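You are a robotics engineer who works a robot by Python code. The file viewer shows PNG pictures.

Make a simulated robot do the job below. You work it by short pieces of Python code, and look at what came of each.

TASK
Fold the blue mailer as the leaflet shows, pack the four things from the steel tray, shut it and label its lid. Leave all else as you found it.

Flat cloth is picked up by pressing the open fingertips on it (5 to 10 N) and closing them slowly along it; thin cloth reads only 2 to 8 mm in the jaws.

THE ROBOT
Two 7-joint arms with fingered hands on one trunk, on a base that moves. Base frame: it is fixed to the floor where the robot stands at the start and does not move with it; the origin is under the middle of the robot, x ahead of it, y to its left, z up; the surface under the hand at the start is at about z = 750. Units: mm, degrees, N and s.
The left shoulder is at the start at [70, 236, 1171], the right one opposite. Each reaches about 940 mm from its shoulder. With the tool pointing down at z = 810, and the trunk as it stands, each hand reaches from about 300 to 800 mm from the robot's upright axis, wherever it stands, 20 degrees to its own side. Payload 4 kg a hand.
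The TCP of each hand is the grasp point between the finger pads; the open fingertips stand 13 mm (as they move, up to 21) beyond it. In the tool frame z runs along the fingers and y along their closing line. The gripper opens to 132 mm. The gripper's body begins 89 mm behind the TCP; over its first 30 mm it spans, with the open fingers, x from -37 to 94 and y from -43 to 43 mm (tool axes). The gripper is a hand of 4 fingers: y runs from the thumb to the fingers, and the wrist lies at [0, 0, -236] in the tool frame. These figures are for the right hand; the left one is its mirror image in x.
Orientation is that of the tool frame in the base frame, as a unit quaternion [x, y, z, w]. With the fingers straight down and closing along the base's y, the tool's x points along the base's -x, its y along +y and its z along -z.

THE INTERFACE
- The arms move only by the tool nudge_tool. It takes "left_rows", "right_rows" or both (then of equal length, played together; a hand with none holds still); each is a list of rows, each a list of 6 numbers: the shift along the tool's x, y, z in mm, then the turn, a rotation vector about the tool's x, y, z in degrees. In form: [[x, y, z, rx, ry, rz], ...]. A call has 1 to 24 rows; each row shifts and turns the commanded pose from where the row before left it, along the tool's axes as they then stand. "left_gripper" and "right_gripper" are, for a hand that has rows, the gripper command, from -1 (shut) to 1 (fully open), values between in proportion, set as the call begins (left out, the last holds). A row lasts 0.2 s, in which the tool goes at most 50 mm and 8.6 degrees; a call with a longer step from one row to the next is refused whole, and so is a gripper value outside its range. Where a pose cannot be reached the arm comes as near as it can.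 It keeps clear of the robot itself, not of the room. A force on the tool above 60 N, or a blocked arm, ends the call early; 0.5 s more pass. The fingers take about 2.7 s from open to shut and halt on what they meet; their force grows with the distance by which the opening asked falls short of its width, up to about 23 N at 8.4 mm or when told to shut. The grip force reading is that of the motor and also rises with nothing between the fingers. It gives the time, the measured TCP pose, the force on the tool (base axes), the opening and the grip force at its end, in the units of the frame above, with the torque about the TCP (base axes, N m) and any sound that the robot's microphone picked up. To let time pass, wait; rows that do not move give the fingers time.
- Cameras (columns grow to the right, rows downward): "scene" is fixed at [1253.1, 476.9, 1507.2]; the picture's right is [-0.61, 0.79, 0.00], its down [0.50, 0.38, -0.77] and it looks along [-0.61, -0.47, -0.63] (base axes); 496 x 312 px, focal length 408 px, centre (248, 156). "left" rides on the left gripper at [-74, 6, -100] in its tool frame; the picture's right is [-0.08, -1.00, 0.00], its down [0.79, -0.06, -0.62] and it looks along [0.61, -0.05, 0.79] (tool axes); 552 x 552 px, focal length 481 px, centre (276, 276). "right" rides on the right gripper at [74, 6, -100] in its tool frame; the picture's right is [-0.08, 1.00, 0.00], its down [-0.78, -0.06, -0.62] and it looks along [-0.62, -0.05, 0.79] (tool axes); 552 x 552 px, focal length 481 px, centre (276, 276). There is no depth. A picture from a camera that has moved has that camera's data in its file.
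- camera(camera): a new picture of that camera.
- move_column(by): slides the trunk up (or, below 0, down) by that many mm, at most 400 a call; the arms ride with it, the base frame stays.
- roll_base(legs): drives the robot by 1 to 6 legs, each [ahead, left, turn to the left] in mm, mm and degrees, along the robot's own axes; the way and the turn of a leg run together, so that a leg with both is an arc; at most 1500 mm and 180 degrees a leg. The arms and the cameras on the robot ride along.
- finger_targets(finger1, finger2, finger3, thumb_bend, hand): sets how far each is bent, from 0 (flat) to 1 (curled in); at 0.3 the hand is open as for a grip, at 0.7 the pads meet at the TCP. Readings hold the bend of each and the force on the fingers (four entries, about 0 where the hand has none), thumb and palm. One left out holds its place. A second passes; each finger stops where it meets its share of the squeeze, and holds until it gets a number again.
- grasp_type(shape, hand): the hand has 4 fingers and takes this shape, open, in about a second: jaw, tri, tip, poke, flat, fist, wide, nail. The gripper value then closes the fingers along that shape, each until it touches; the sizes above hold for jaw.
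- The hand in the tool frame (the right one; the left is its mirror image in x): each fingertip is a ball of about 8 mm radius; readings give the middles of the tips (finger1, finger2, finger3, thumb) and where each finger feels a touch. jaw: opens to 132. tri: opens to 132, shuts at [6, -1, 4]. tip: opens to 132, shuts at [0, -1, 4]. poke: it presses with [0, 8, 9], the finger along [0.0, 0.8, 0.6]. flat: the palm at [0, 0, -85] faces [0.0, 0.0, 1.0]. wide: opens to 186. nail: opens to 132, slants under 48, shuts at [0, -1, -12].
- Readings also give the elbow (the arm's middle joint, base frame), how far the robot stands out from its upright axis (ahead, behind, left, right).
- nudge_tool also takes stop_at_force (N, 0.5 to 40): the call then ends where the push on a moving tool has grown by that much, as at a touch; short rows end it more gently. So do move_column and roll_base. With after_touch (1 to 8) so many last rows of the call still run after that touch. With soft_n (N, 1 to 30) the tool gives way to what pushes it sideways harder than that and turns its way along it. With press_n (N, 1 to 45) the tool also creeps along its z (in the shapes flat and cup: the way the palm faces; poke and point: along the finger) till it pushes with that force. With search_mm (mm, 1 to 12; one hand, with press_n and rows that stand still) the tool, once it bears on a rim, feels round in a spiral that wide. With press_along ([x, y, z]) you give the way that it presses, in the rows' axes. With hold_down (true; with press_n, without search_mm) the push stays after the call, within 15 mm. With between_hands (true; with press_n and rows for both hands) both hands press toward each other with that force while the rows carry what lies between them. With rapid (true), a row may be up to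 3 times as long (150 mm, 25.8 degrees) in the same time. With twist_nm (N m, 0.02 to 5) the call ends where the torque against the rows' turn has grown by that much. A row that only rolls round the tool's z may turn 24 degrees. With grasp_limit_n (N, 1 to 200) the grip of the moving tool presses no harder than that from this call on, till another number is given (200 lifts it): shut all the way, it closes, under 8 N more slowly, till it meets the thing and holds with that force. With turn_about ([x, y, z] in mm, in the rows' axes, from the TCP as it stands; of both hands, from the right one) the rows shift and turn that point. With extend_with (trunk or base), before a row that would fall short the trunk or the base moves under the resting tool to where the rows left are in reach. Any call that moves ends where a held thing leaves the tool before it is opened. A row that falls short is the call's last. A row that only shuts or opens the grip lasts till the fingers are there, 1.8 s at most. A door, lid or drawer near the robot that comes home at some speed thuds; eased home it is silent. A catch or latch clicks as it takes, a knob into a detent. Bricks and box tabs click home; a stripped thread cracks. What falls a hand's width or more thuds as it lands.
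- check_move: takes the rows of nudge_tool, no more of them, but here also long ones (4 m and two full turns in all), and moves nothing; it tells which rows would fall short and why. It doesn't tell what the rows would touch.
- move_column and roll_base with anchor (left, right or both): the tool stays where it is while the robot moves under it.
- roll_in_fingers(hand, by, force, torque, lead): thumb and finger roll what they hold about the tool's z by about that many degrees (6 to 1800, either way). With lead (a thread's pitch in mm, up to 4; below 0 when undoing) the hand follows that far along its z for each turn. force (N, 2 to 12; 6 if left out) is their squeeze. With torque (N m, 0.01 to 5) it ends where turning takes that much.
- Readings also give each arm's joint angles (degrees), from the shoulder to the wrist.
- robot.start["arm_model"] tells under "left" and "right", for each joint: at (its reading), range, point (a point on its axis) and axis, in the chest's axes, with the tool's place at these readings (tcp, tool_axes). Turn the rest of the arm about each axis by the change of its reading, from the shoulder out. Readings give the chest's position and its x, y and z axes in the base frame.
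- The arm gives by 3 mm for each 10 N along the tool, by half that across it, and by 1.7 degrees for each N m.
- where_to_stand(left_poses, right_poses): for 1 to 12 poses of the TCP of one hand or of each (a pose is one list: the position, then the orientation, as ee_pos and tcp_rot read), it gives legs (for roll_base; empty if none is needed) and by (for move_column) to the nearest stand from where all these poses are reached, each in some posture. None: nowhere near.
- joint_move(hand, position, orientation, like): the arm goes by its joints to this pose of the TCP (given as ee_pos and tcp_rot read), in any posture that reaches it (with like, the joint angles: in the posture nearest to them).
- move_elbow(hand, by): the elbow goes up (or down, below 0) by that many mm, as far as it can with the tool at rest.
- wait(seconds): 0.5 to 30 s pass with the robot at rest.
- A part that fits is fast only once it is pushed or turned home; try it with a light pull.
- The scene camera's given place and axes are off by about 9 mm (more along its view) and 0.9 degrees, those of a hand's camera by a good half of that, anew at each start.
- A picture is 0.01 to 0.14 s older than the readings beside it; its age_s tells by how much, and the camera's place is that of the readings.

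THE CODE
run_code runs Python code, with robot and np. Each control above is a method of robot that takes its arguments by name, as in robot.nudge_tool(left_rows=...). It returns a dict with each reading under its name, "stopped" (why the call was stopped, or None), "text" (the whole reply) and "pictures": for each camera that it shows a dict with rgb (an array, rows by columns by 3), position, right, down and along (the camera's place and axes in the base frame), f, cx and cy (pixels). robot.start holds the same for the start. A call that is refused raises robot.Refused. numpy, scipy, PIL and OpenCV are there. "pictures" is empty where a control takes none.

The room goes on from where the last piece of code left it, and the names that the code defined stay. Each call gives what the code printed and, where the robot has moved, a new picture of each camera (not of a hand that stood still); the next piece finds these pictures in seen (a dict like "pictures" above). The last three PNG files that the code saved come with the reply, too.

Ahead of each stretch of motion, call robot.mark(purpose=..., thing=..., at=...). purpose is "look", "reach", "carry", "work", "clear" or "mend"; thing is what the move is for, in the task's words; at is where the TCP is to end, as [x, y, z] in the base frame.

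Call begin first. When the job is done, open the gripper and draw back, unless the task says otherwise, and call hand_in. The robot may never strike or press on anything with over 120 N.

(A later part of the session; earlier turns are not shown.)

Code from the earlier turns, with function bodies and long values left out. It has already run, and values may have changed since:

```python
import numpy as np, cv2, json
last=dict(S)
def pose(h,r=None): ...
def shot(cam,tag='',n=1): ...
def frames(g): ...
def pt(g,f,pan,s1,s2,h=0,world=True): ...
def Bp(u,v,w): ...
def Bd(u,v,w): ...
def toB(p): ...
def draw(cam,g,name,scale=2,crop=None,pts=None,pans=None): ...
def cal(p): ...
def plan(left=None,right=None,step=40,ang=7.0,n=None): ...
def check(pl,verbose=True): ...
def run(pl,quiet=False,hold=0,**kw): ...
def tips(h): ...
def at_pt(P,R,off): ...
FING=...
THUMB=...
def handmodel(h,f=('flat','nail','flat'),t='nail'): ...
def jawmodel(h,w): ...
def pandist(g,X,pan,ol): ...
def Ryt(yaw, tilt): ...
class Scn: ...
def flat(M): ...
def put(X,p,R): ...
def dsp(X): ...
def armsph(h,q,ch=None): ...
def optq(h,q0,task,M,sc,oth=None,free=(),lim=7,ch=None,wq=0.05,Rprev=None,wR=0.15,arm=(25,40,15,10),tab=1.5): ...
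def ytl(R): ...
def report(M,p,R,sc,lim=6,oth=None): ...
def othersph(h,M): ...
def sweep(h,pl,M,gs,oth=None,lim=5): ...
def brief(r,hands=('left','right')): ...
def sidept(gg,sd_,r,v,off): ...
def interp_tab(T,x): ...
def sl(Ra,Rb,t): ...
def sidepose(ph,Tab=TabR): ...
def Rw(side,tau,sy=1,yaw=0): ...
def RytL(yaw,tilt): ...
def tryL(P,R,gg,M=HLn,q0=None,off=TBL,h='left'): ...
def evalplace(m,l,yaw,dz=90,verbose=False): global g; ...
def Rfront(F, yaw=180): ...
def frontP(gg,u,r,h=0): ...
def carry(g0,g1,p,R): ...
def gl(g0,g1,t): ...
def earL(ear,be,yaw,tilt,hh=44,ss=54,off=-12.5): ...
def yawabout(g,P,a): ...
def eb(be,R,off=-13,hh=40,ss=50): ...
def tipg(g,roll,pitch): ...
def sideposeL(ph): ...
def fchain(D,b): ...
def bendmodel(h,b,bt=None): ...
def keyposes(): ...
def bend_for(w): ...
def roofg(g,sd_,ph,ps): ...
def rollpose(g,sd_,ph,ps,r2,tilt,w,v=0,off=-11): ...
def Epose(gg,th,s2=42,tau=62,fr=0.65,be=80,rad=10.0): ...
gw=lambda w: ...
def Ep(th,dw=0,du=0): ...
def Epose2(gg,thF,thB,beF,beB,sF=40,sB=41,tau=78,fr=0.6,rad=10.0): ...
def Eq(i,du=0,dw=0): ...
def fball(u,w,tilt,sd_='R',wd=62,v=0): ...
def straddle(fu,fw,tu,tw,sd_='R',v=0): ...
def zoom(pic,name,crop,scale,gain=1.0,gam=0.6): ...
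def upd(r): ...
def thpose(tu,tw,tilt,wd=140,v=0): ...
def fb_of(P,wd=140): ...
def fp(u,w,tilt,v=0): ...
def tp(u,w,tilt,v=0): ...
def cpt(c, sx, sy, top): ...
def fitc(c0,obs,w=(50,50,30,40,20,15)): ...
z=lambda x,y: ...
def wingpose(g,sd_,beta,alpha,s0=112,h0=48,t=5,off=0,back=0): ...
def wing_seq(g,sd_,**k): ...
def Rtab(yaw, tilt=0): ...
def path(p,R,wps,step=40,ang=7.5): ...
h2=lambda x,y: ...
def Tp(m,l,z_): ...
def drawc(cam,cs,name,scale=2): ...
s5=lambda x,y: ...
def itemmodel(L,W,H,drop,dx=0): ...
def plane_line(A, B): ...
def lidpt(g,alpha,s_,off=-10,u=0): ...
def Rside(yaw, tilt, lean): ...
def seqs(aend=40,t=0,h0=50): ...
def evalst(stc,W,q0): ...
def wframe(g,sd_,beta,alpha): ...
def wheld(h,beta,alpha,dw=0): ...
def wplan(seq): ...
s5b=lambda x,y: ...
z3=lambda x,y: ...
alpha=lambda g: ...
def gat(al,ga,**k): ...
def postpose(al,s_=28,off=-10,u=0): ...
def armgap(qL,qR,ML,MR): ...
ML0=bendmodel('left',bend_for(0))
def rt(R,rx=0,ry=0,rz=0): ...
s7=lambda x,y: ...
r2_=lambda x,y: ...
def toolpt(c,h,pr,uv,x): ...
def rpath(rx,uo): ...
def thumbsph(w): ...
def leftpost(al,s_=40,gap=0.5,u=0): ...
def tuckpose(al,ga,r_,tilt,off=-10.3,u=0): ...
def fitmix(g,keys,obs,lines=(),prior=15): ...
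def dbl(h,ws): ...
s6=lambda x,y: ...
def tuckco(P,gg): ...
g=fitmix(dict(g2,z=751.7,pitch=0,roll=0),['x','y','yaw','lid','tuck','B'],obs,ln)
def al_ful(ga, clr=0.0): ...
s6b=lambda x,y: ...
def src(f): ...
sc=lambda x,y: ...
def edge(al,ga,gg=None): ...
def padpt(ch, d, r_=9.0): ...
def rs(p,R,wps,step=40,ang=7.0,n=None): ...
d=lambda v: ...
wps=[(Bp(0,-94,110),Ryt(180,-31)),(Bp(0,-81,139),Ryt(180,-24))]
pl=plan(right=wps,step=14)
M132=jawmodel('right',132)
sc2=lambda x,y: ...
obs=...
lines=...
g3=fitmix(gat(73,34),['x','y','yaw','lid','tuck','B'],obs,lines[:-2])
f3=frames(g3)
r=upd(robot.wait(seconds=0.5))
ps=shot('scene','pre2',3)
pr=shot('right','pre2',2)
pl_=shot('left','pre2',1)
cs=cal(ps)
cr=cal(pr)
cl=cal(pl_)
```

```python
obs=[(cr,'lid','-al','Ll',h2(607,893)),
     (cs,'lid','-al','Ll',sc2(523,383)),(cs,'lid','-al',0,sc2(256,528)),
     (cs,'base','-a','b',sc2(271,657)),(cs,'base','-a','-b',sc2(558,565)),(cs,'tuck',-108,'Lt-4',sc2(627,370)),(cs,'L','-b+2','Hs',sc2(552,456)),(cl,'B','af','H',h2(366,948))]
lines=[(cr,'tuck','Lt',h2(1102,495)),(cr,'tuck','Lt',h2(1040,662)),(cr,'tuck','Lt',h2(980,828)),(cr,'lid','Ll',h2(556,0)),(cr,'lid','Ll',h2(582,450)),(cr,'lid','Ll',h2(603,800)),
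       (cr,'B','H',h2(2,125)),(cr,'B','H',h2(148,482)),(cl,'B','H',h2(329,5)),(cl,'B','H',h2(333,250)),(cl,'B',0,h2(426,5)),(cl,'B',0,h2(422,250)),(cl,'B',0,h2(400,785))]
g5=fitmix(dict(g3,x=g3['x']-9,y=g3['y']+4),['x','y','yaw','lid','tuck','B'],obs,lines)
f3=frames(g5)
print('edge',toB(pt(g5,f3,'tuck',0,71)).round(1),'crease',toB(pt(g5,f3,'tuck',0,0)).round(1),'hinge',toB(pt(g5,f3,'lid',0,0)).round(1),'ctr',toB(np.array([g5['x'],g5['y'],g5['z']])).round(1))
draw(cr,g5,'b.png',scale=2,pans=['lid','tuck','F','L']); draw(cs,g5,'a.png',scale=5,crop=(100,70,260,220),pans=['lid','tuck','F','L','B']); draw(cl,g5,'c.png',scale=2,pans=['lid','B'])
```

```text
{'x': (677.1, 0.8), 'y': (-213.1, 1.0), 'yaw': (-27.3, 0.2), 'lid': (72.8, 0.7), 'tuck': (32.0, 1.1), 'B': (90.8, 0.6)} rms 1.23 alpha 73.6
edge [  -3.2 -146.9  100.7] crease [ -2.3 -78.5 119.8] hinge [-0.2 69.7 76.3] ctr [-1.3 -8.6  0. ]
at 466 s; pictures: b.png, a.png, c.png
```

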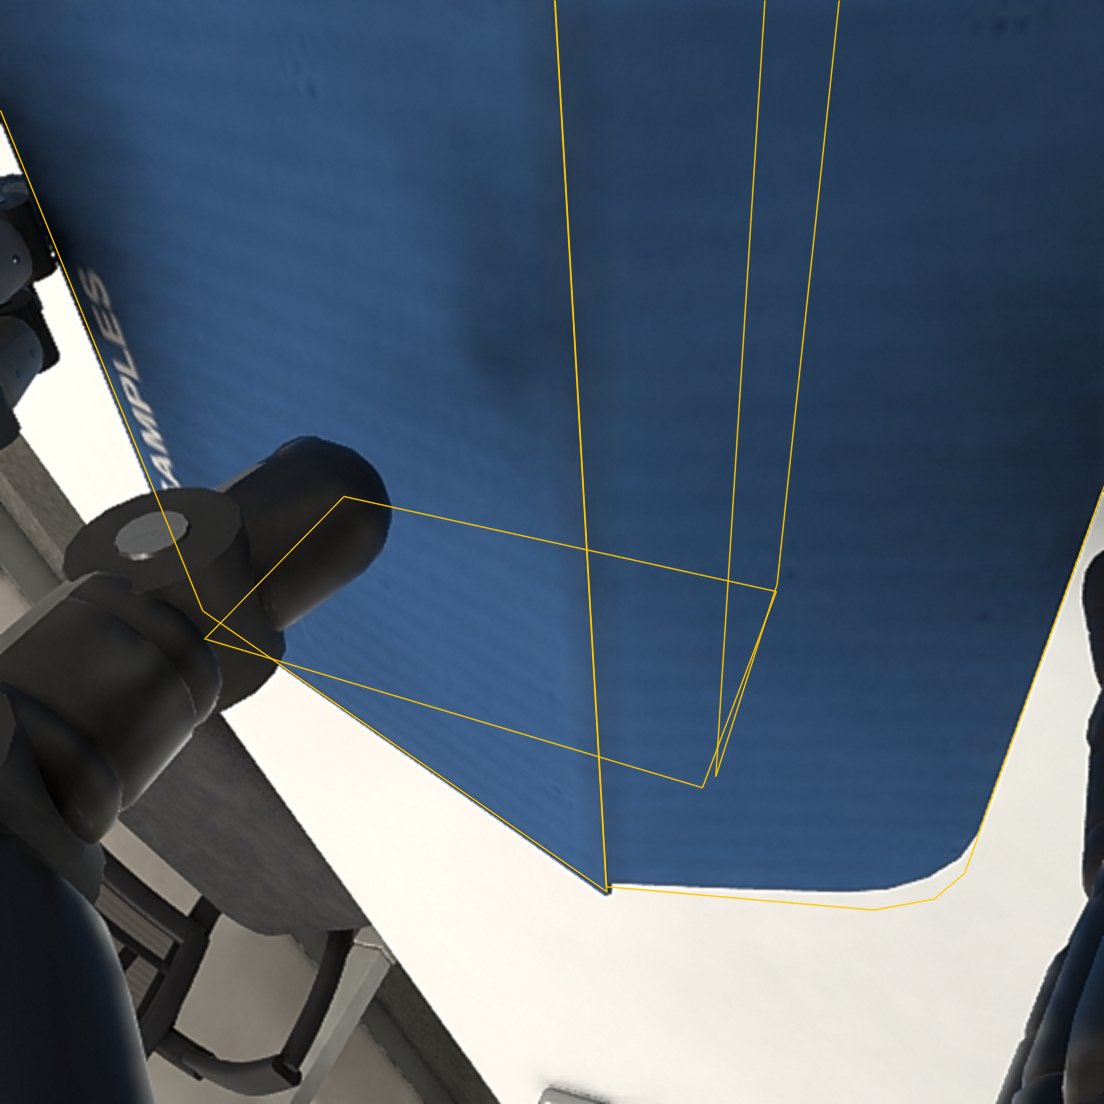

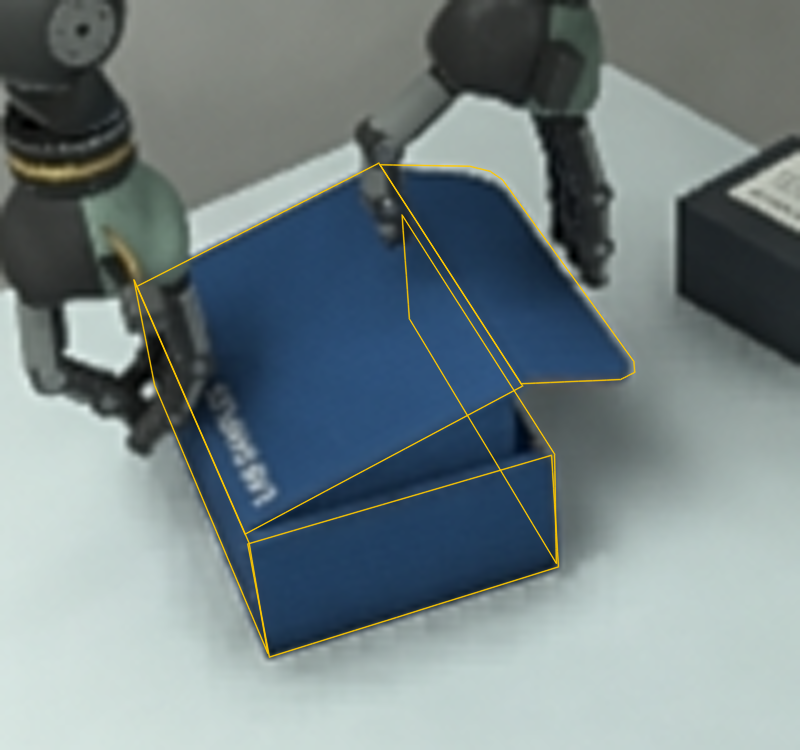

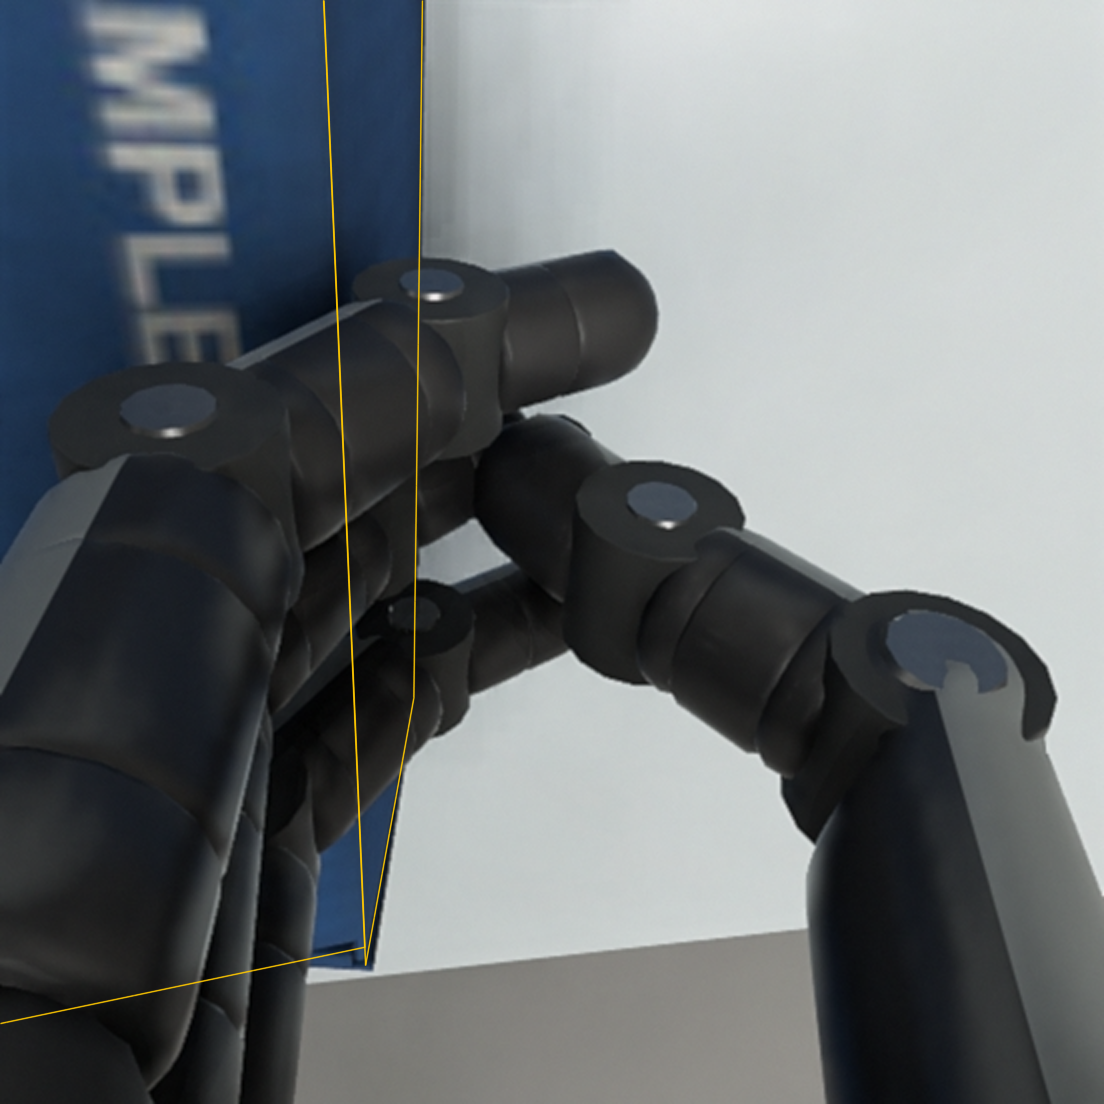

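```python
g.update(x=g5['x'],y=g5['y'],yaw=g5['yaw'],B=90.8)
FB22=np.array([0,81.6,2.0]); ch22=[(81.6,2.0)]+[tuple(x) for x in fchain(FING,0.22)[1:]]; PP=padpt(ch22,7.5,8.5); print(np.round(ch22,1),PP)
M22=handmodel('right',[ch22]*3,[(-29,0.9)]+[tuple(x) for x in fchain(THUMB,0.58)[1:]])
E0_=edge(73.6,33)
seq=[(73.6,33),(70,47),(66,62),(62,78),(58,92),(55.5,102),(54,109)]
wps=[at_pt(E0_+Bd(0,-2.5,-0.5),Ryt(180,-24),PP)]+[at_pt(edge(a,c),Ryt(180,-24),PP) for a,c in seq]
oth=othersph('left',ML0)
for (p,R),(a,c) in zip(wps,[seq[0]]+seq): print(a,c,'edge',toB(edge(a,c)).round(1),'ball',toB(p+R@FB22).round(1),report(M22,p,R,Scn(gat(a,c)),6,oth))
print('now ball',toB(pose('right')[0]+pose('right')[1]@FB22).round(1))
pl={'right':rs(*pose('right'),wps[:1],n=2)+rs(*wps[0],wps[1:],5)}
if check(pl):
    robot.mark(purpose='work',thing='tuck flap of the blue mailer',at=wps[-1][0].round().tolist())
    r=run(pl,hold=2,stop_at_force=12); brief(r,('left',))
    print([toB(t).round(1) for t in tips('right')],last['right_touch'],r['right_fingertips'])
    ps=shot('scene','fold',3); pr=shot('right','fold',2); cs=cal(ps); cr=cal(pr)
    draw(cs,gat(54,109),'a.png',scale=5,crop=(100,60,260,220),pans=['lid','tuck','F','L','B']); draw(cr,gat(54,109),'b.png',scale=2,pans=['lid','tuck','F'])
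```

```text
[[ 81.6   2. ]
 [ 75.5 -20.7]
 [ 60.8 -48.3]
 [ 30.  -89. ]] [ 0.  71.4 -3. ]
73.6 33 edge [   0.  -137.8   99.6] ball [   0.  -147.6   90.4] {'f1/tuck': 1, 'f2/tuck': 1, 'f3/tuck': 1}
73.6 33 edge [   0.  -137.8   99.6] ball [   0.  -145.1   90.9] {'f1/tuck': -1, 'f2/tuck': -1, 'f3/tuck': -1}
70 47 edge [  -0.  -130.    96.8] ball [  -0.  -137.2   88.1] {'f1/tuck': -1, 'f2/tuck': -1, 'f3/tuck': -1, 'th/lid': 4}
66 62 edge [   0.  -118.7   95.4] ball [   0.  -125.9   86.6] {'f1/tuck': -2, 'f2/tuck': -2, 'f3/tuck': -2, 'th/lid': -2}
62 78 edge [   0.  -103.6   94.4] ball [   0.  -110.9   85.6] {'f1/tuck': -2, 'f2/tuck': -2, 'f3/tuck': -2, 'th/lid': -4}
58 92 edge [  0.  -88.1  96.6] ball [  0.  -95.3  87.9] {'f1/tuck': -2, 'f2/tuck': -2, 'f3/tuck': -2, 'th/lid': -1}
55.5 102 edge [  0.  -76.1  98.1] ball [  0.  -83.3  89.4] {'f1/F': 4, 'f1/tuck': -2, 'f2/F': 4, 'f2/tuck': -2, 'f3/F': 4, 'f3/tuck': -2, 'th/lid': 3}
54 109 edge [ -0.  -67.3  99.1] ball [  0.  -74.6  90.4] {'f1/tuck': -2, 'f2/tuck': -2, 'f3/tuck': -2}
now ball [   3.3 -147.4  103.1]
n 17 | every row is in reach
   right err 0.0 q [ 104.   11. -122.  112.  -60.  -22.    6.] clear wall/stand/disp/table [206. 210. 149. 164.]
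t=472.4 stopped=None
 R B=[  1.2  -2.7 127.6] F=[-1.4 -2.3 -0.3] w=96.3 ff=[0.8, 1.3, 1.2, 0.0, 0.1, 0.1] q=[104, 11, -121, 113, -62, -22, 7]
  | left_mean force: [3.25, -3.05, 10.35]
  | right_mean force: [-2.45, 2.17, -0.43]
  | right joints allow a turn about the tool's z of: [170.0, -190.0]
t=472.4 stopped=None
 L B=[  0.3 106.   78.8] F=[ 0.2  5.  10.4] w=0.0 ff=[0.0, 10.9, 0.1, 0.0, 0.1, 0.0] q=[93, -11, -128, 50, -60, 26, -20]
  | left_mean force: [3.25, -3.05, 10.35]
  | right_mean force: [-2.45, 2.17, -0.43]
  | right joints allow a turn about the tool's z of: [170.0, -190.0]
[array([ 24.1, -76.2,  92.2]), array([  0.5, -74.4,  91.7]), array([-22.3, -74. ,  92.7]), array([  2. ,  23.3, 135.6])] [[22.4, 72.3, -0.6], [0.1, 72.0, -0.3], [-22.7, 71.2, -1.4], None] [[23.4, 81.4, 2.7], [-0.2, 80.1, 3.8], [-23.0, 79.4, 3.1], [0.6, -27.0, 3.2]]
at 473 s; pictures: scene, right, a.png, b.png
```

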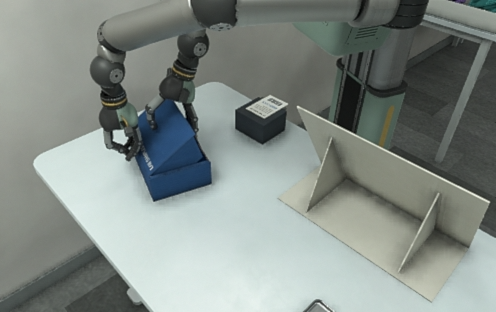

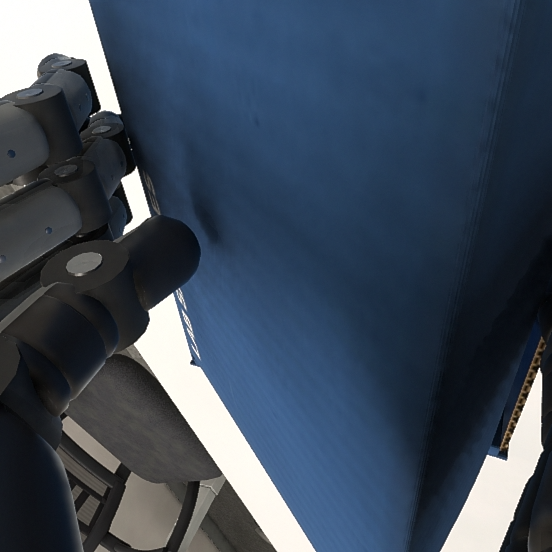

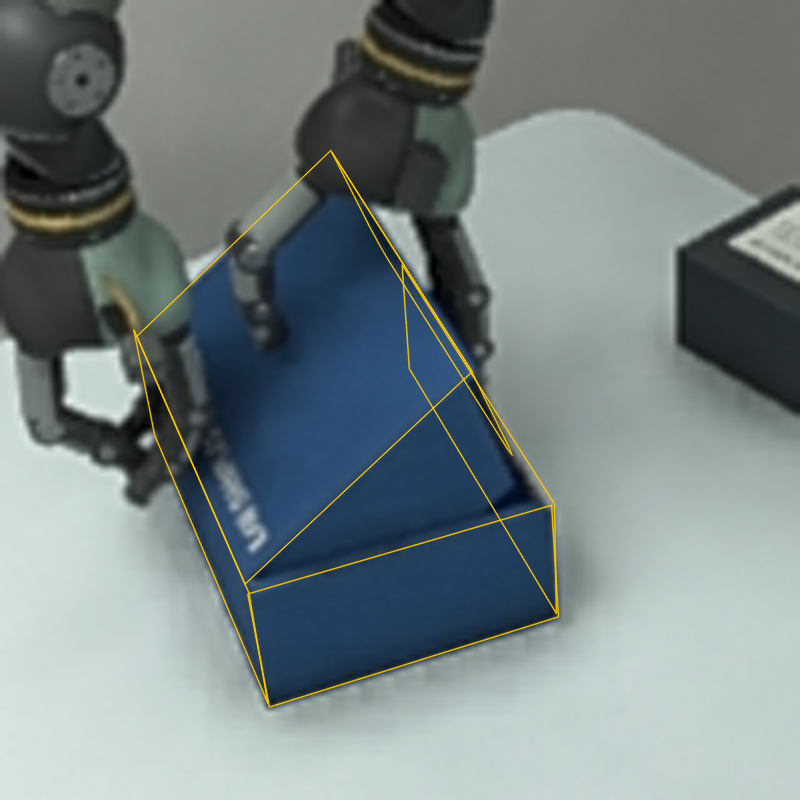

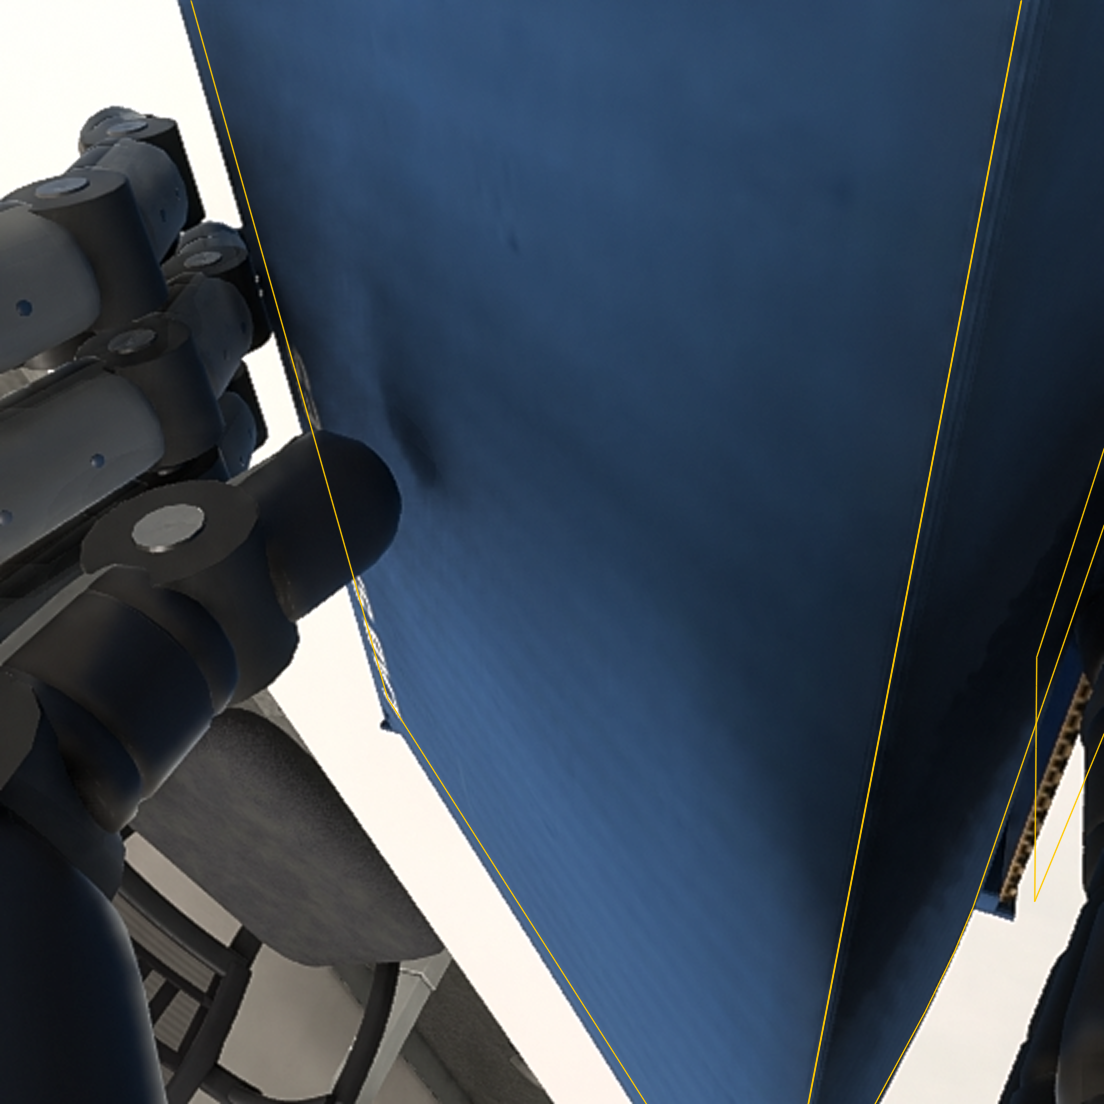

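```python
robot.mark(purpose='work',thing='lid of the blue mailer',at=pose('right')[0].round().tolist())
r=upd(robot.finger_targets(thumb_bend=0.79,hand='right')); brief(r); print(r['right_fingertips'],r['right_bend'],last['right_touch'])
ps=shot('scene','in1',3); pr=shot('right','in1',2); cs=cal(ps); cr=cal(pr)
draw(cs,gat(67,109),'a.png',scale=5,crop=(100,60,260,220),pans=['lid','tuck','F','L','B']); draw(cr,gat(67,109),'b.png',scale=2,pans=['lid','tuck','F'])
```

```text
t=474.2 stopped=None
 L B=[  0.2 105.6  78.7] F=[ 1.6  3.5 10. ] w=0.0 ff=[0.0, 10.4, 0.1, 0.1, 0.0, 0.0] q=[93, -11, -128, 50, -60, 26, -20]
 R B=[  2.1  -1.9 127.6] F=[-0.8  0.8  0.9] w=64.1 ff=[0.9, 1.3, 1.3, 0.1, 4.3, 0.0] q=[104, 11, -121, 114, -62, -22, 7]
  | left_mean force: [2.89, -2.59, 10.72]
  | right_mean force: [-0.62, 0.72, 0.65]
[[22.8, 79.8, 3.3], [-0.2, 80.1, 3.8], [-23.0, 79.4, 3.1], [0.2, 5.7, -6.4]] [0.24, 0.25, 0.25, 0.83] [[23.0, 73.8, 5.2], [0.0, 73.8, 6.5], [-22.9, 73.2, 6.2], [-0.1, 8.9, 2.5]]
at 475 s; pictures: scene, right, a.png, b.png
```

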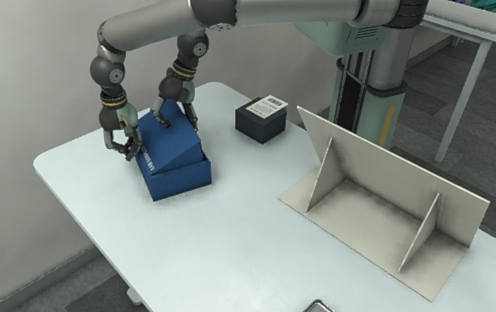

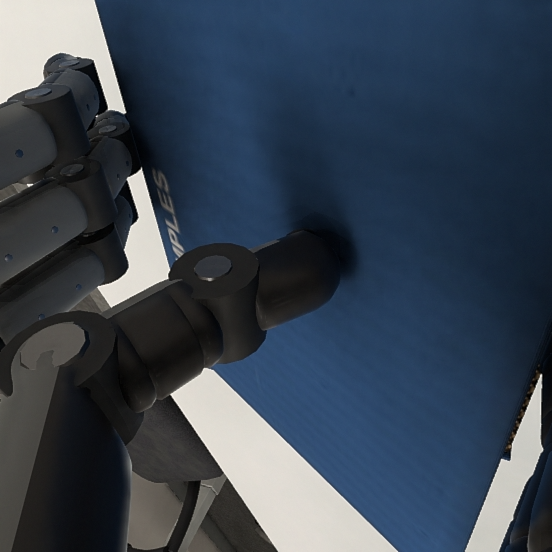

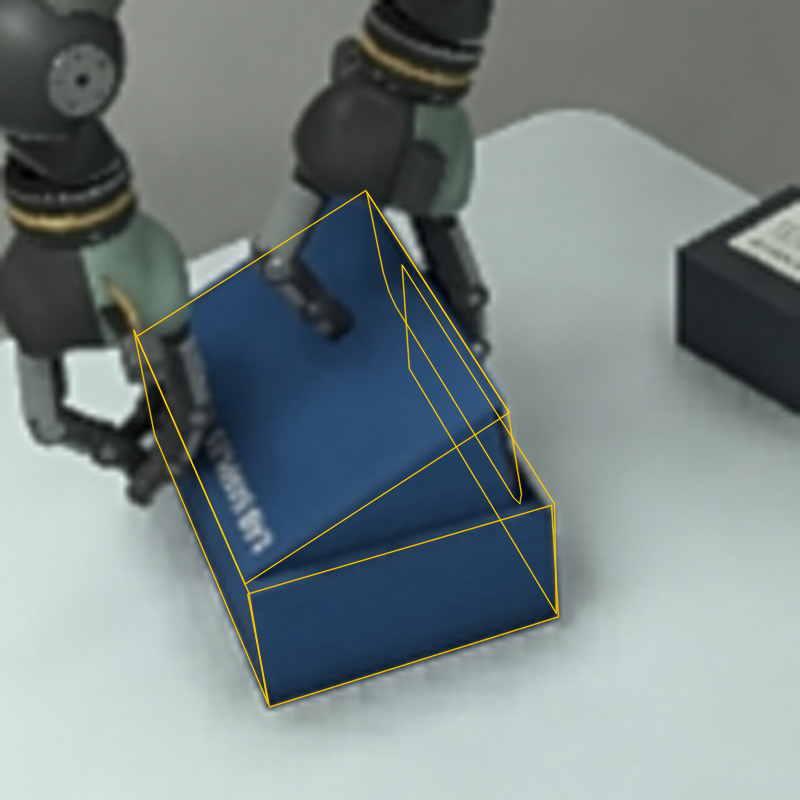

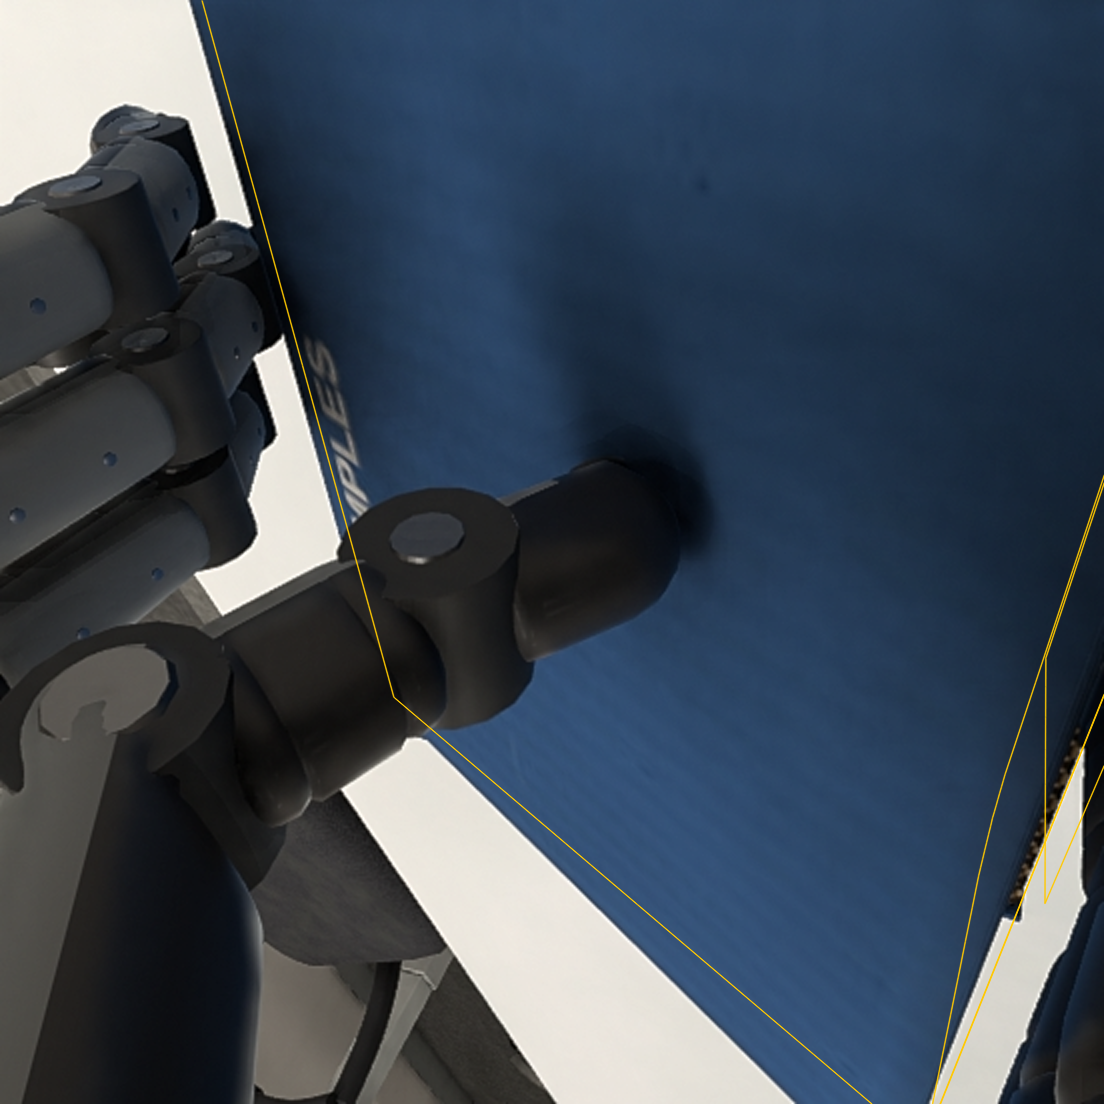

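```python
TBc=np.array([0,5.7,-6.4]); ch24=[(80,3.4)]+[tuple(x) for x in fchain(FING,0.24)[1:]]
Mc=handmodel('right',[ch24]*3,[(5.7,-6.4),(-14,-19),(-38,-44),(-35,-89)])
p,R=pose('right'); print(toB(p+R@TBc).round(1))
tp=[(-11.0,126.5,-23.5,67),(-19,123.5,-17,70),(-27,113,-9,76),(-32,101,-4,83),(-34,91,-2,89)]
wps=[at_pt(Bp(1,v,w),Ryt(180,t),TBc) for v,w,t,a in tp]
oth=othersph('left',ML0)
for (p,R),(v,w,t,a) in zip(wps,tp):
    gg=gat(a,{67:105,70:103,76:99,83:94,89:90}[a],F=91); print(a,toB(p+R@[0,80,3.4]).round(1),report(Mc,p,R,Scn(gg),6,oth))
pl=plan(right=wps,step=5,ang=3); check(pl)
```

```text
[  2.1  -9.7 131.1]
67 [  1.  -75.2  87.9] {'f1/F': 3, 'f1/lid': 3, 'f1/tuck': -6, 'f2/F': 3, 'f2/lid': 3, 'f2/tuck': -6, 'f3/F': 3, 'f3/lid': 3, 'f3/tuck': -6, 'th/lid': 0}
70 [  1.  -87.2  92.4] {'f1/tuck': 5, 'f2/tuck': 5, 'f3/tuck': 5, 'th/lid': 0}
76 [  1.  -98.9  91.7] {'th/lid': -1}
83 [   1.  -105.4   86. ] {'th/lid': 0, 'other': 15}
89 [   1.  -107.9   78.6] {'th/lid': 1, 'other': 14}
n 11 | right hand would fall short: row 8 (row 8: the arm would meet the other arm; short by 5.0 mm and 2.0 degrees; the last pose is in reach with the trunk moved by 50.0 mm; with extend_with the robot looks for a place from which the rows are in reach)
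   right err 0.0 q [  98.   11. -120.   99.  -60.    2.   -6.] clear wall/stand/disp/table [197. 244. 201. 136.]
at 477 s; pictures: scene
```

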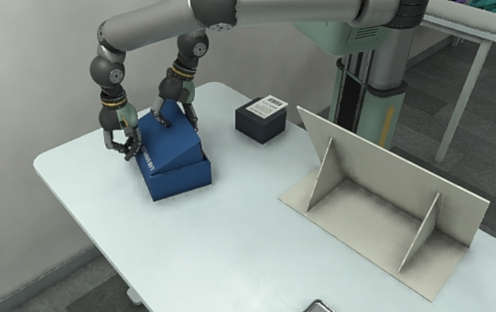

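```python
tp=[(-11.0,126.5,-23.5,67),(-20,123.5,-19,70),(-28,113,-16,76),(-34,101,-15,83),(-38,89,-15,89)]
wps=[at_pt(Bp(1,v,w),Ryt(180,t),TBc) for v,w,t,a in tp]
for (p,R),(v,w,t,a) in zip(wps,tp):
    gg=gat(a,{67:105,70:103,76:99,83:94,89:90}[a],F=91); print(a,toB(p+R@[0,80,3.4]).round(1),report(Mc,p,R,Scn(gg),6,oth))
pl=plan(right=wps,step=5,ang=3)
if check(pl):
    robot.mark(purpose='work',thing='lid of the blue mailer',at=wps[-1][0].round().tolist())
    r=run(pl,hold=2,stop_at_force=12); brief(r,('left',))
    print([toB(t).round(1) for t in tips('right')],last['right_touch'],r['right_fingertips'])
    ps=shot('scene','shut',3); pr=shot('right','shut',2); cs=cal(ps); cr=cal(pr)
    zoom(ps,'a.png',(100,80,260,220),5,1.3,0.7); draw(cr,gat(89,90),'b.png',scale=2,pans=['lid','F'])
```

```text
67 [  1.  -75.2  87.9] {'f1/F': 3, 'f1/lid': 3, 'f1/tuck': -6, 'f2/F': 3, 'f2/lid': 3, 'f2/tuck': -6, 'f3/F': 3, 'f3/lid': 3, 'f3/tuck': -6, 'th/lid': 0}
70 [  1.  -87.1  90. ] {'f1/tuck': 5, 'f2/tuck': 5, 'f3/tuck': 5, 'th/lid': -1}
76 [  1.  -96.7  83.1] {'th/lid': -2}
83 [   1.  -103.2   72.3] {'th/lid': -1}
89 [   1.  -107.2   60.3] {'th/lid': -1}
n 11 | every row is in reach
   right err 0.0 q [  99.   11. -122.  109.  -59.  -16.    3.] clear wall/stand/disp/table [199. 242. 178. 133.]
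t=480.3 stopped=stopped in row 5 (right hand): the held thing left the tool; the commanded pose is now the measured one
 R B=[ -1.6 -11.8 117.6] F=[0.2 0.  1. ] w=62.0 ff=[0.0, 0.1, 0.0, 0.0, 0.0, 0.0] q=[103, 11, -121, 111, -61, -17, 5]
  | right joints allow a turn about the tool's z of: [170.0, -190.0]
  | stopped in row 5 (right hand): the held thing left the tool; the commanded pose is now the measured one
t=480.3 stopped=stopped in row 5 (right hand): the held thing left the tool; the commanded pose is now the measured one
 L B=[  0.3 105.3  78.4] F=[ 0.7  2.8 10.7] w=0.0 ff=[0.1, 10.4, 0.1, 0.1, 0.0, 0.0] q=[93, -11, -128, 50, -60, 26, -20]
  | right joints allow a turn about the tool's z of: [170.0, -190.0]
  | stopped in row 5 (right hand): the held thing left the tool; the commanded pose is now the measured one
[array([ 21.2, -85.2,  87.3]), array([ -1.5, -84.2,  87.9]), array([-23.8, -83.4,  88.7]), array([ -2.3, -21.8, 125. ])] None [[22.3, 79.4, 4.6], [-0.4, 78.1, 4.3], [-22.7, 77.0, 3.8], [-0.7, 7.0, -10.3]]
at 481 s; pictures: scene, right, a.png, b.png
```

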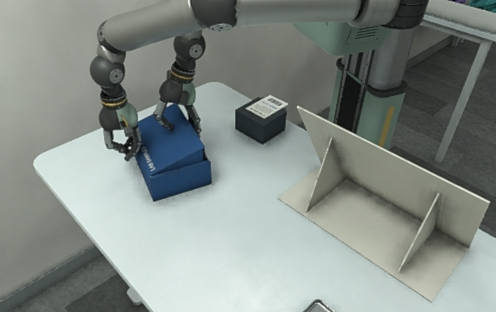

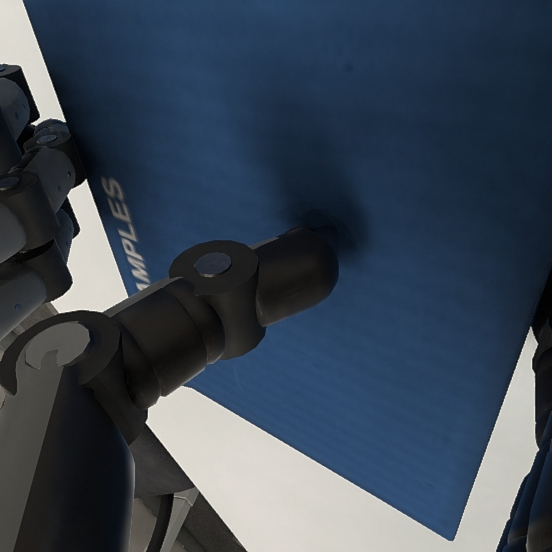

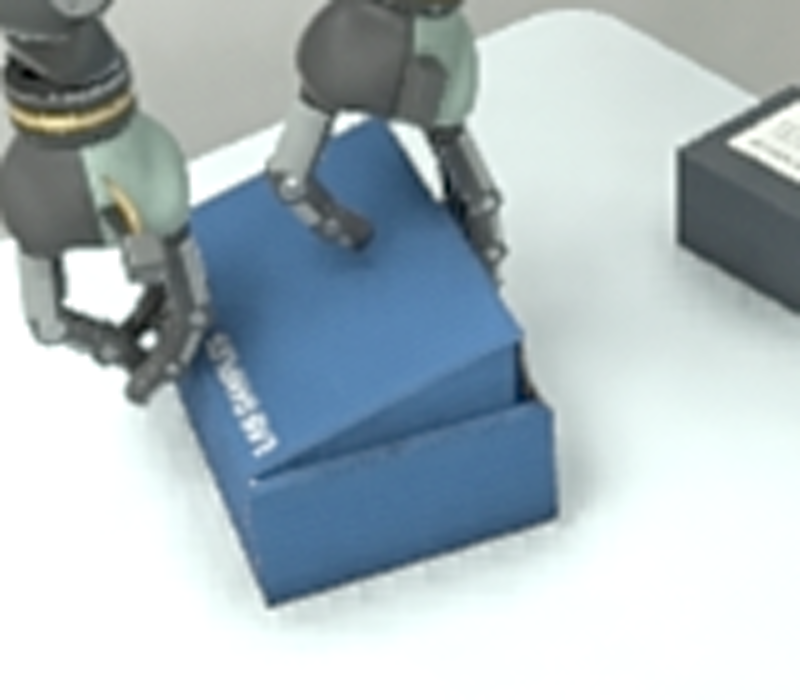

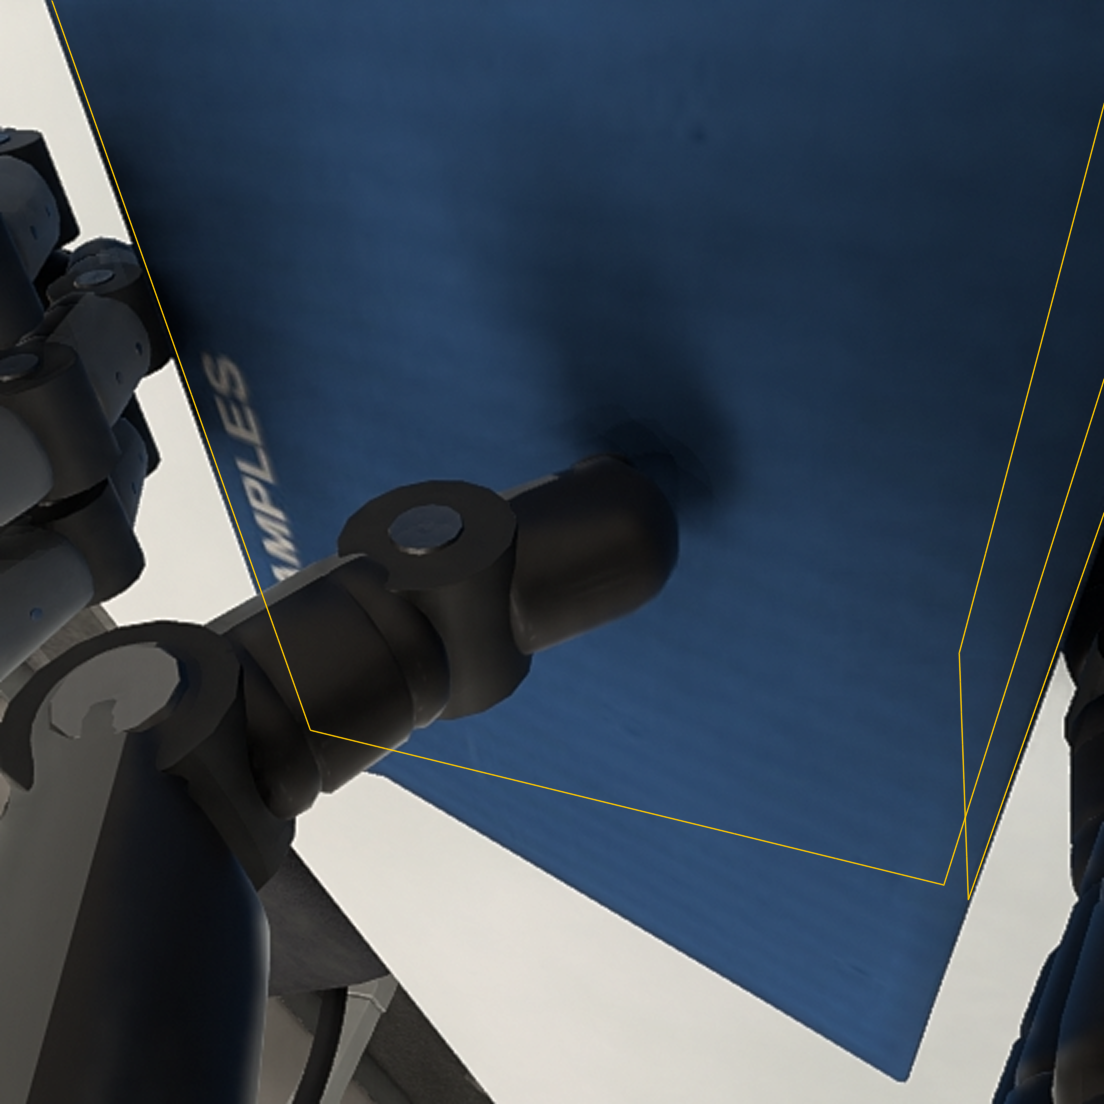

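```python
TBc=np.array([0,7,-10.3])
tp=[(-30,114,-16,76),(-35,101,-15,83),(-39,88,-15,89)]
wps=[at_pt(Bp(-1,v,w),Ryt(180,t),TBc) for v,w,t,a in tp]
pl=plan(right=wps,step=5,ang=3)
r=run(pl,hold=2,stop_at_force=12); brief(r,('left',))
print([toB(t).round(1) for t in tips('right')],last['right_touch'],r['right_fingertips'])
ps=shot('scene','shut',3); pr=shot('right','shut',2); cs=cal(ps); cr=cal(pr)
zoom(ps,'a.png',(100,80,260,220),5,1.3,0.7); draw(cr,gat(89,90),'b.png',scale=2,pans=['lid','F'])
```

```text
t=485.4 stopped=None
 R B=[ -0.4 -28.2  82.7] F=[-0.4  1.2  3.5] w=53.7 ff=[0.0, 0.0, 0.1, 0.0, 3.1, 0.1] q=[99, 11, -122, 109, -59, -16, 3]
  | left_mean force: [2.42, -0.92, 9.62]
  | right_mean force: [0.49, -0.32, 2.27]
  | right joints allow a turn about the tool's z of: [180.0, -180.0]
t=485.4 stopped=None
 L B=[  1.  105.3  77.9] F=[-0.4  2.4  9.3] w=0.0 ff=[0.0, 5.0, 0.0, 0.1, 0.0, 0.1] q=[93, -11, -128, 50, -60, 26, -20]
  | left_mean force: [2.42, -0.92, 9.62]
  | right_mean force: [0.49, -0.32, 2.27]
  | right joints allow a turn about the tool's z of: [180.0, -180.0]
[array([  21.6, -103.8,   57.6]), array([  -1.1, -102.5,   58.3]), array([ -23.4, -101.5,   59.1]), array([  0.3, -46.5,  91. ])] [None, None, None, [2.2, 22.0, -3.3]] [[22.3, 79.4, 4.6], [-0.4, 78.1, 4.3], [-22.7, 77.0, 3.8], [0.7, 15.5, -12.8]]
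at 486 s; pictures: scene, right, a.png, b.png
```

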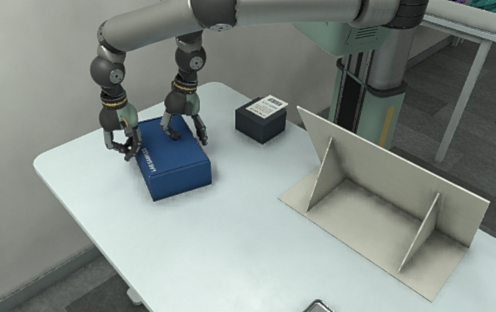

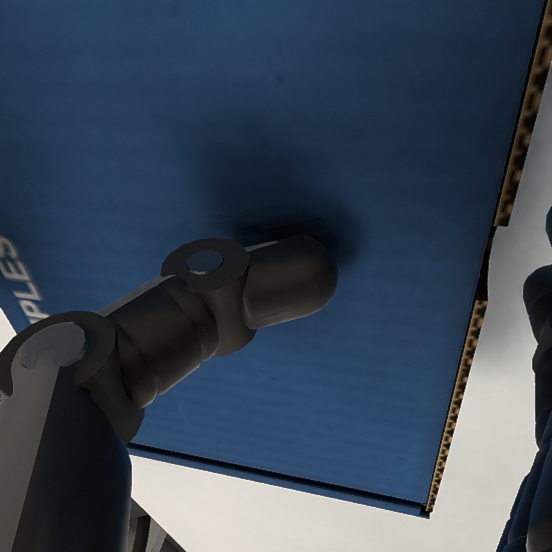

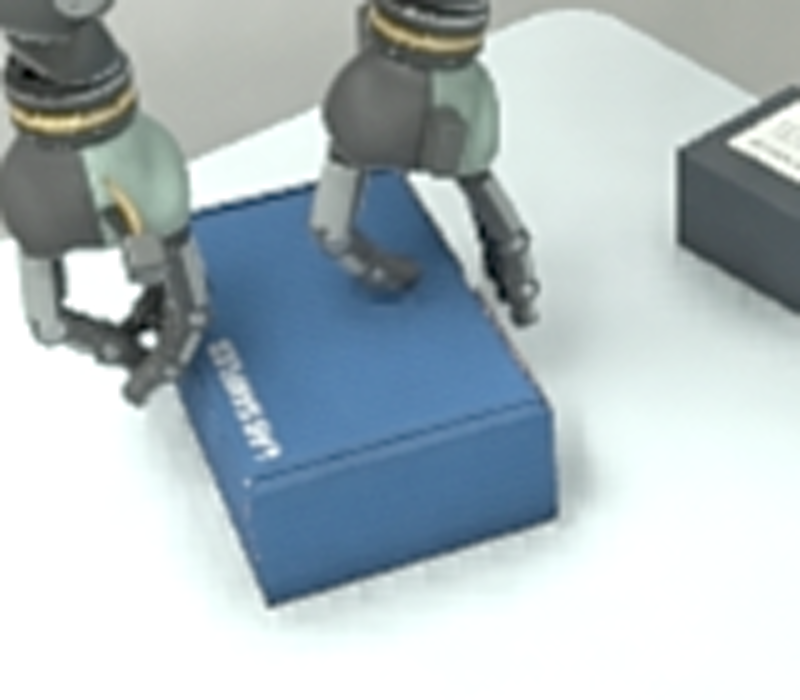

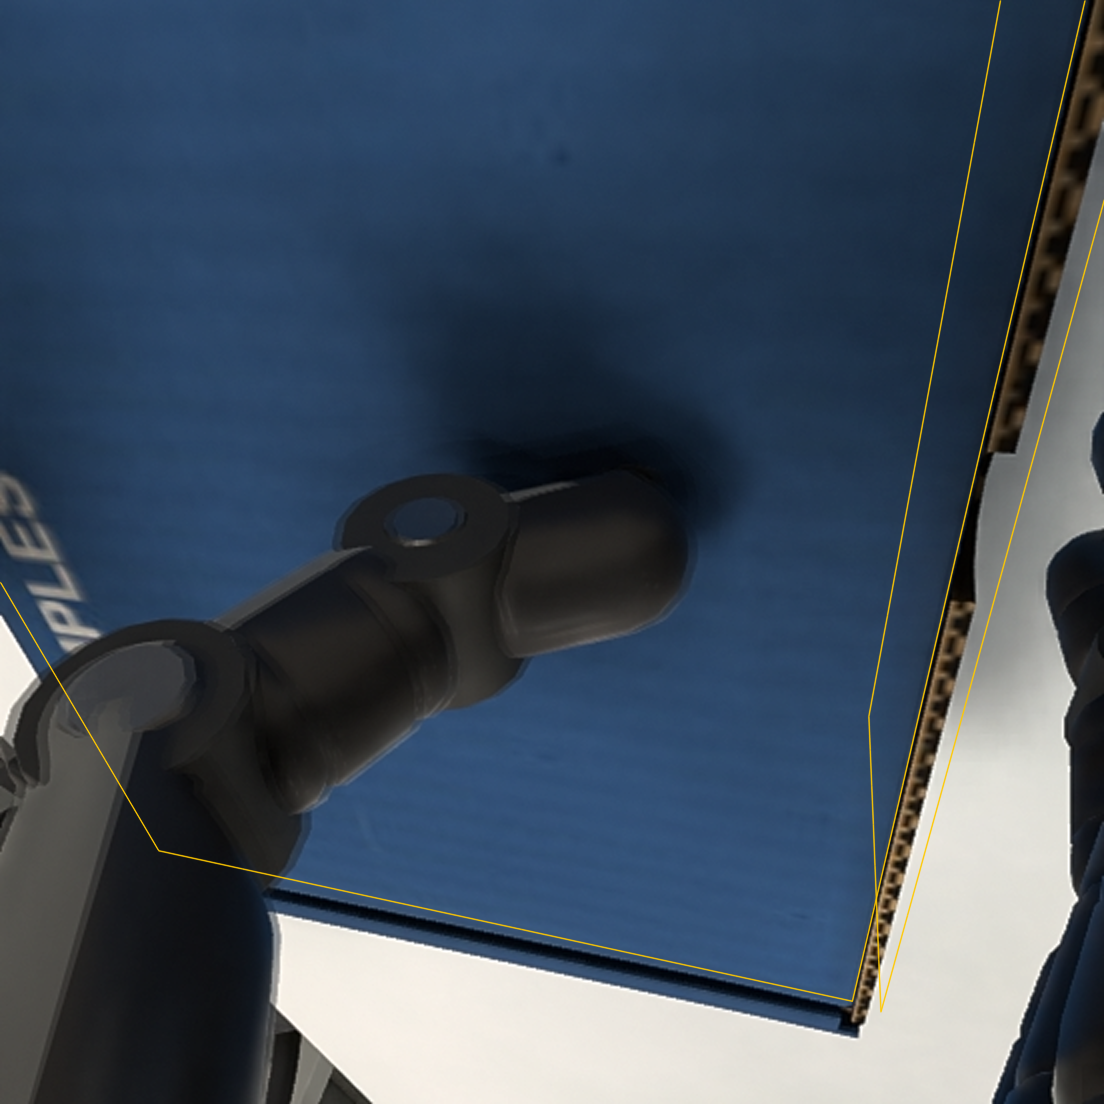

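```python
p,R=pose('right')
pl={'right':[(p+Bd(0,0,-k),R) for k in (2.5,5,7.5,10,12)]}
r=run(pl,hold=2,stop_at_force=8); brief(r,('left',))
p,R=pose('right'); t=last['right_touch']; print([toB(x).round(1) for x in tips('right')],t,[toB(p+R@x).round(1) for x in (t or []) if x],r['right_fingertips'])
ps=shot('scene','shut2',3); pr=shot('right','shut2',1); cs=cal(ps); cr=cal(pr)
zoom(ps,'a.png',(100,80,260,220),5,1.3,0.7)
```

```text
t=489.6 stopped=stopped in row 5 (right hand): the force on the tool changed by as much as was asked; the commanded pose now lies on the row's line, as far along as the tool got
 R B=[ -0.9 -25.3  78.4] F=[0.8 3.8 6. ] w=55.5 ff=[0.0, 0.1, 0.0, 0.1, 7.6, 0.0] q=[98, 11, -122, 108, -59, -17, 2]
  | right joints allow a turn about the tool's z of: [180.0, -180.0]
  | stopped in row 5 (right hand): the force on the tool changed by as much as was asked; the commanded pose now lies on the row's line, as far along as the tool got
t=489.6 stopped=stopped in row 5 (right hand): the force on the tool changed by as much as was asked; the commanded pose now lies on the row's line, as far along as the tool got
 L B=[  0.9 105.7  77.7] F=[-0.3  3.6  9.4] w=0.0 ff=[0.0, 4.3, 0.0, 0.0, 0.0, 0.0] q=[93, -11, -128, 50, -60, 26, -20]
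  | right joints allow a turn about the tool's z of: [180.0, -180.0]
  | stopped in row 5 (right hand): the force on the tool changed by as much as was asked; the commanded pose now lies on the row's line, as far along as the tool got
[array([  20.9, -100.9,   53.1]), array([ -1.8, -99.6,  53.9]), array([-24.1, -98.6,  54.8]), array([ -1.2, -41.6,  85.2])] [None, None, None, [1.9, 20.0, -2.9]] [array([  0.9, -45.4,  76. ])] [[22.3, 79.4, 4.6], [-0.4, 78.1, 4.3], [-22.7, 77.0, 3.8], [-0.2, 13.9, -10.8]]
at 490 s; pictures: scene, right, a.png
```

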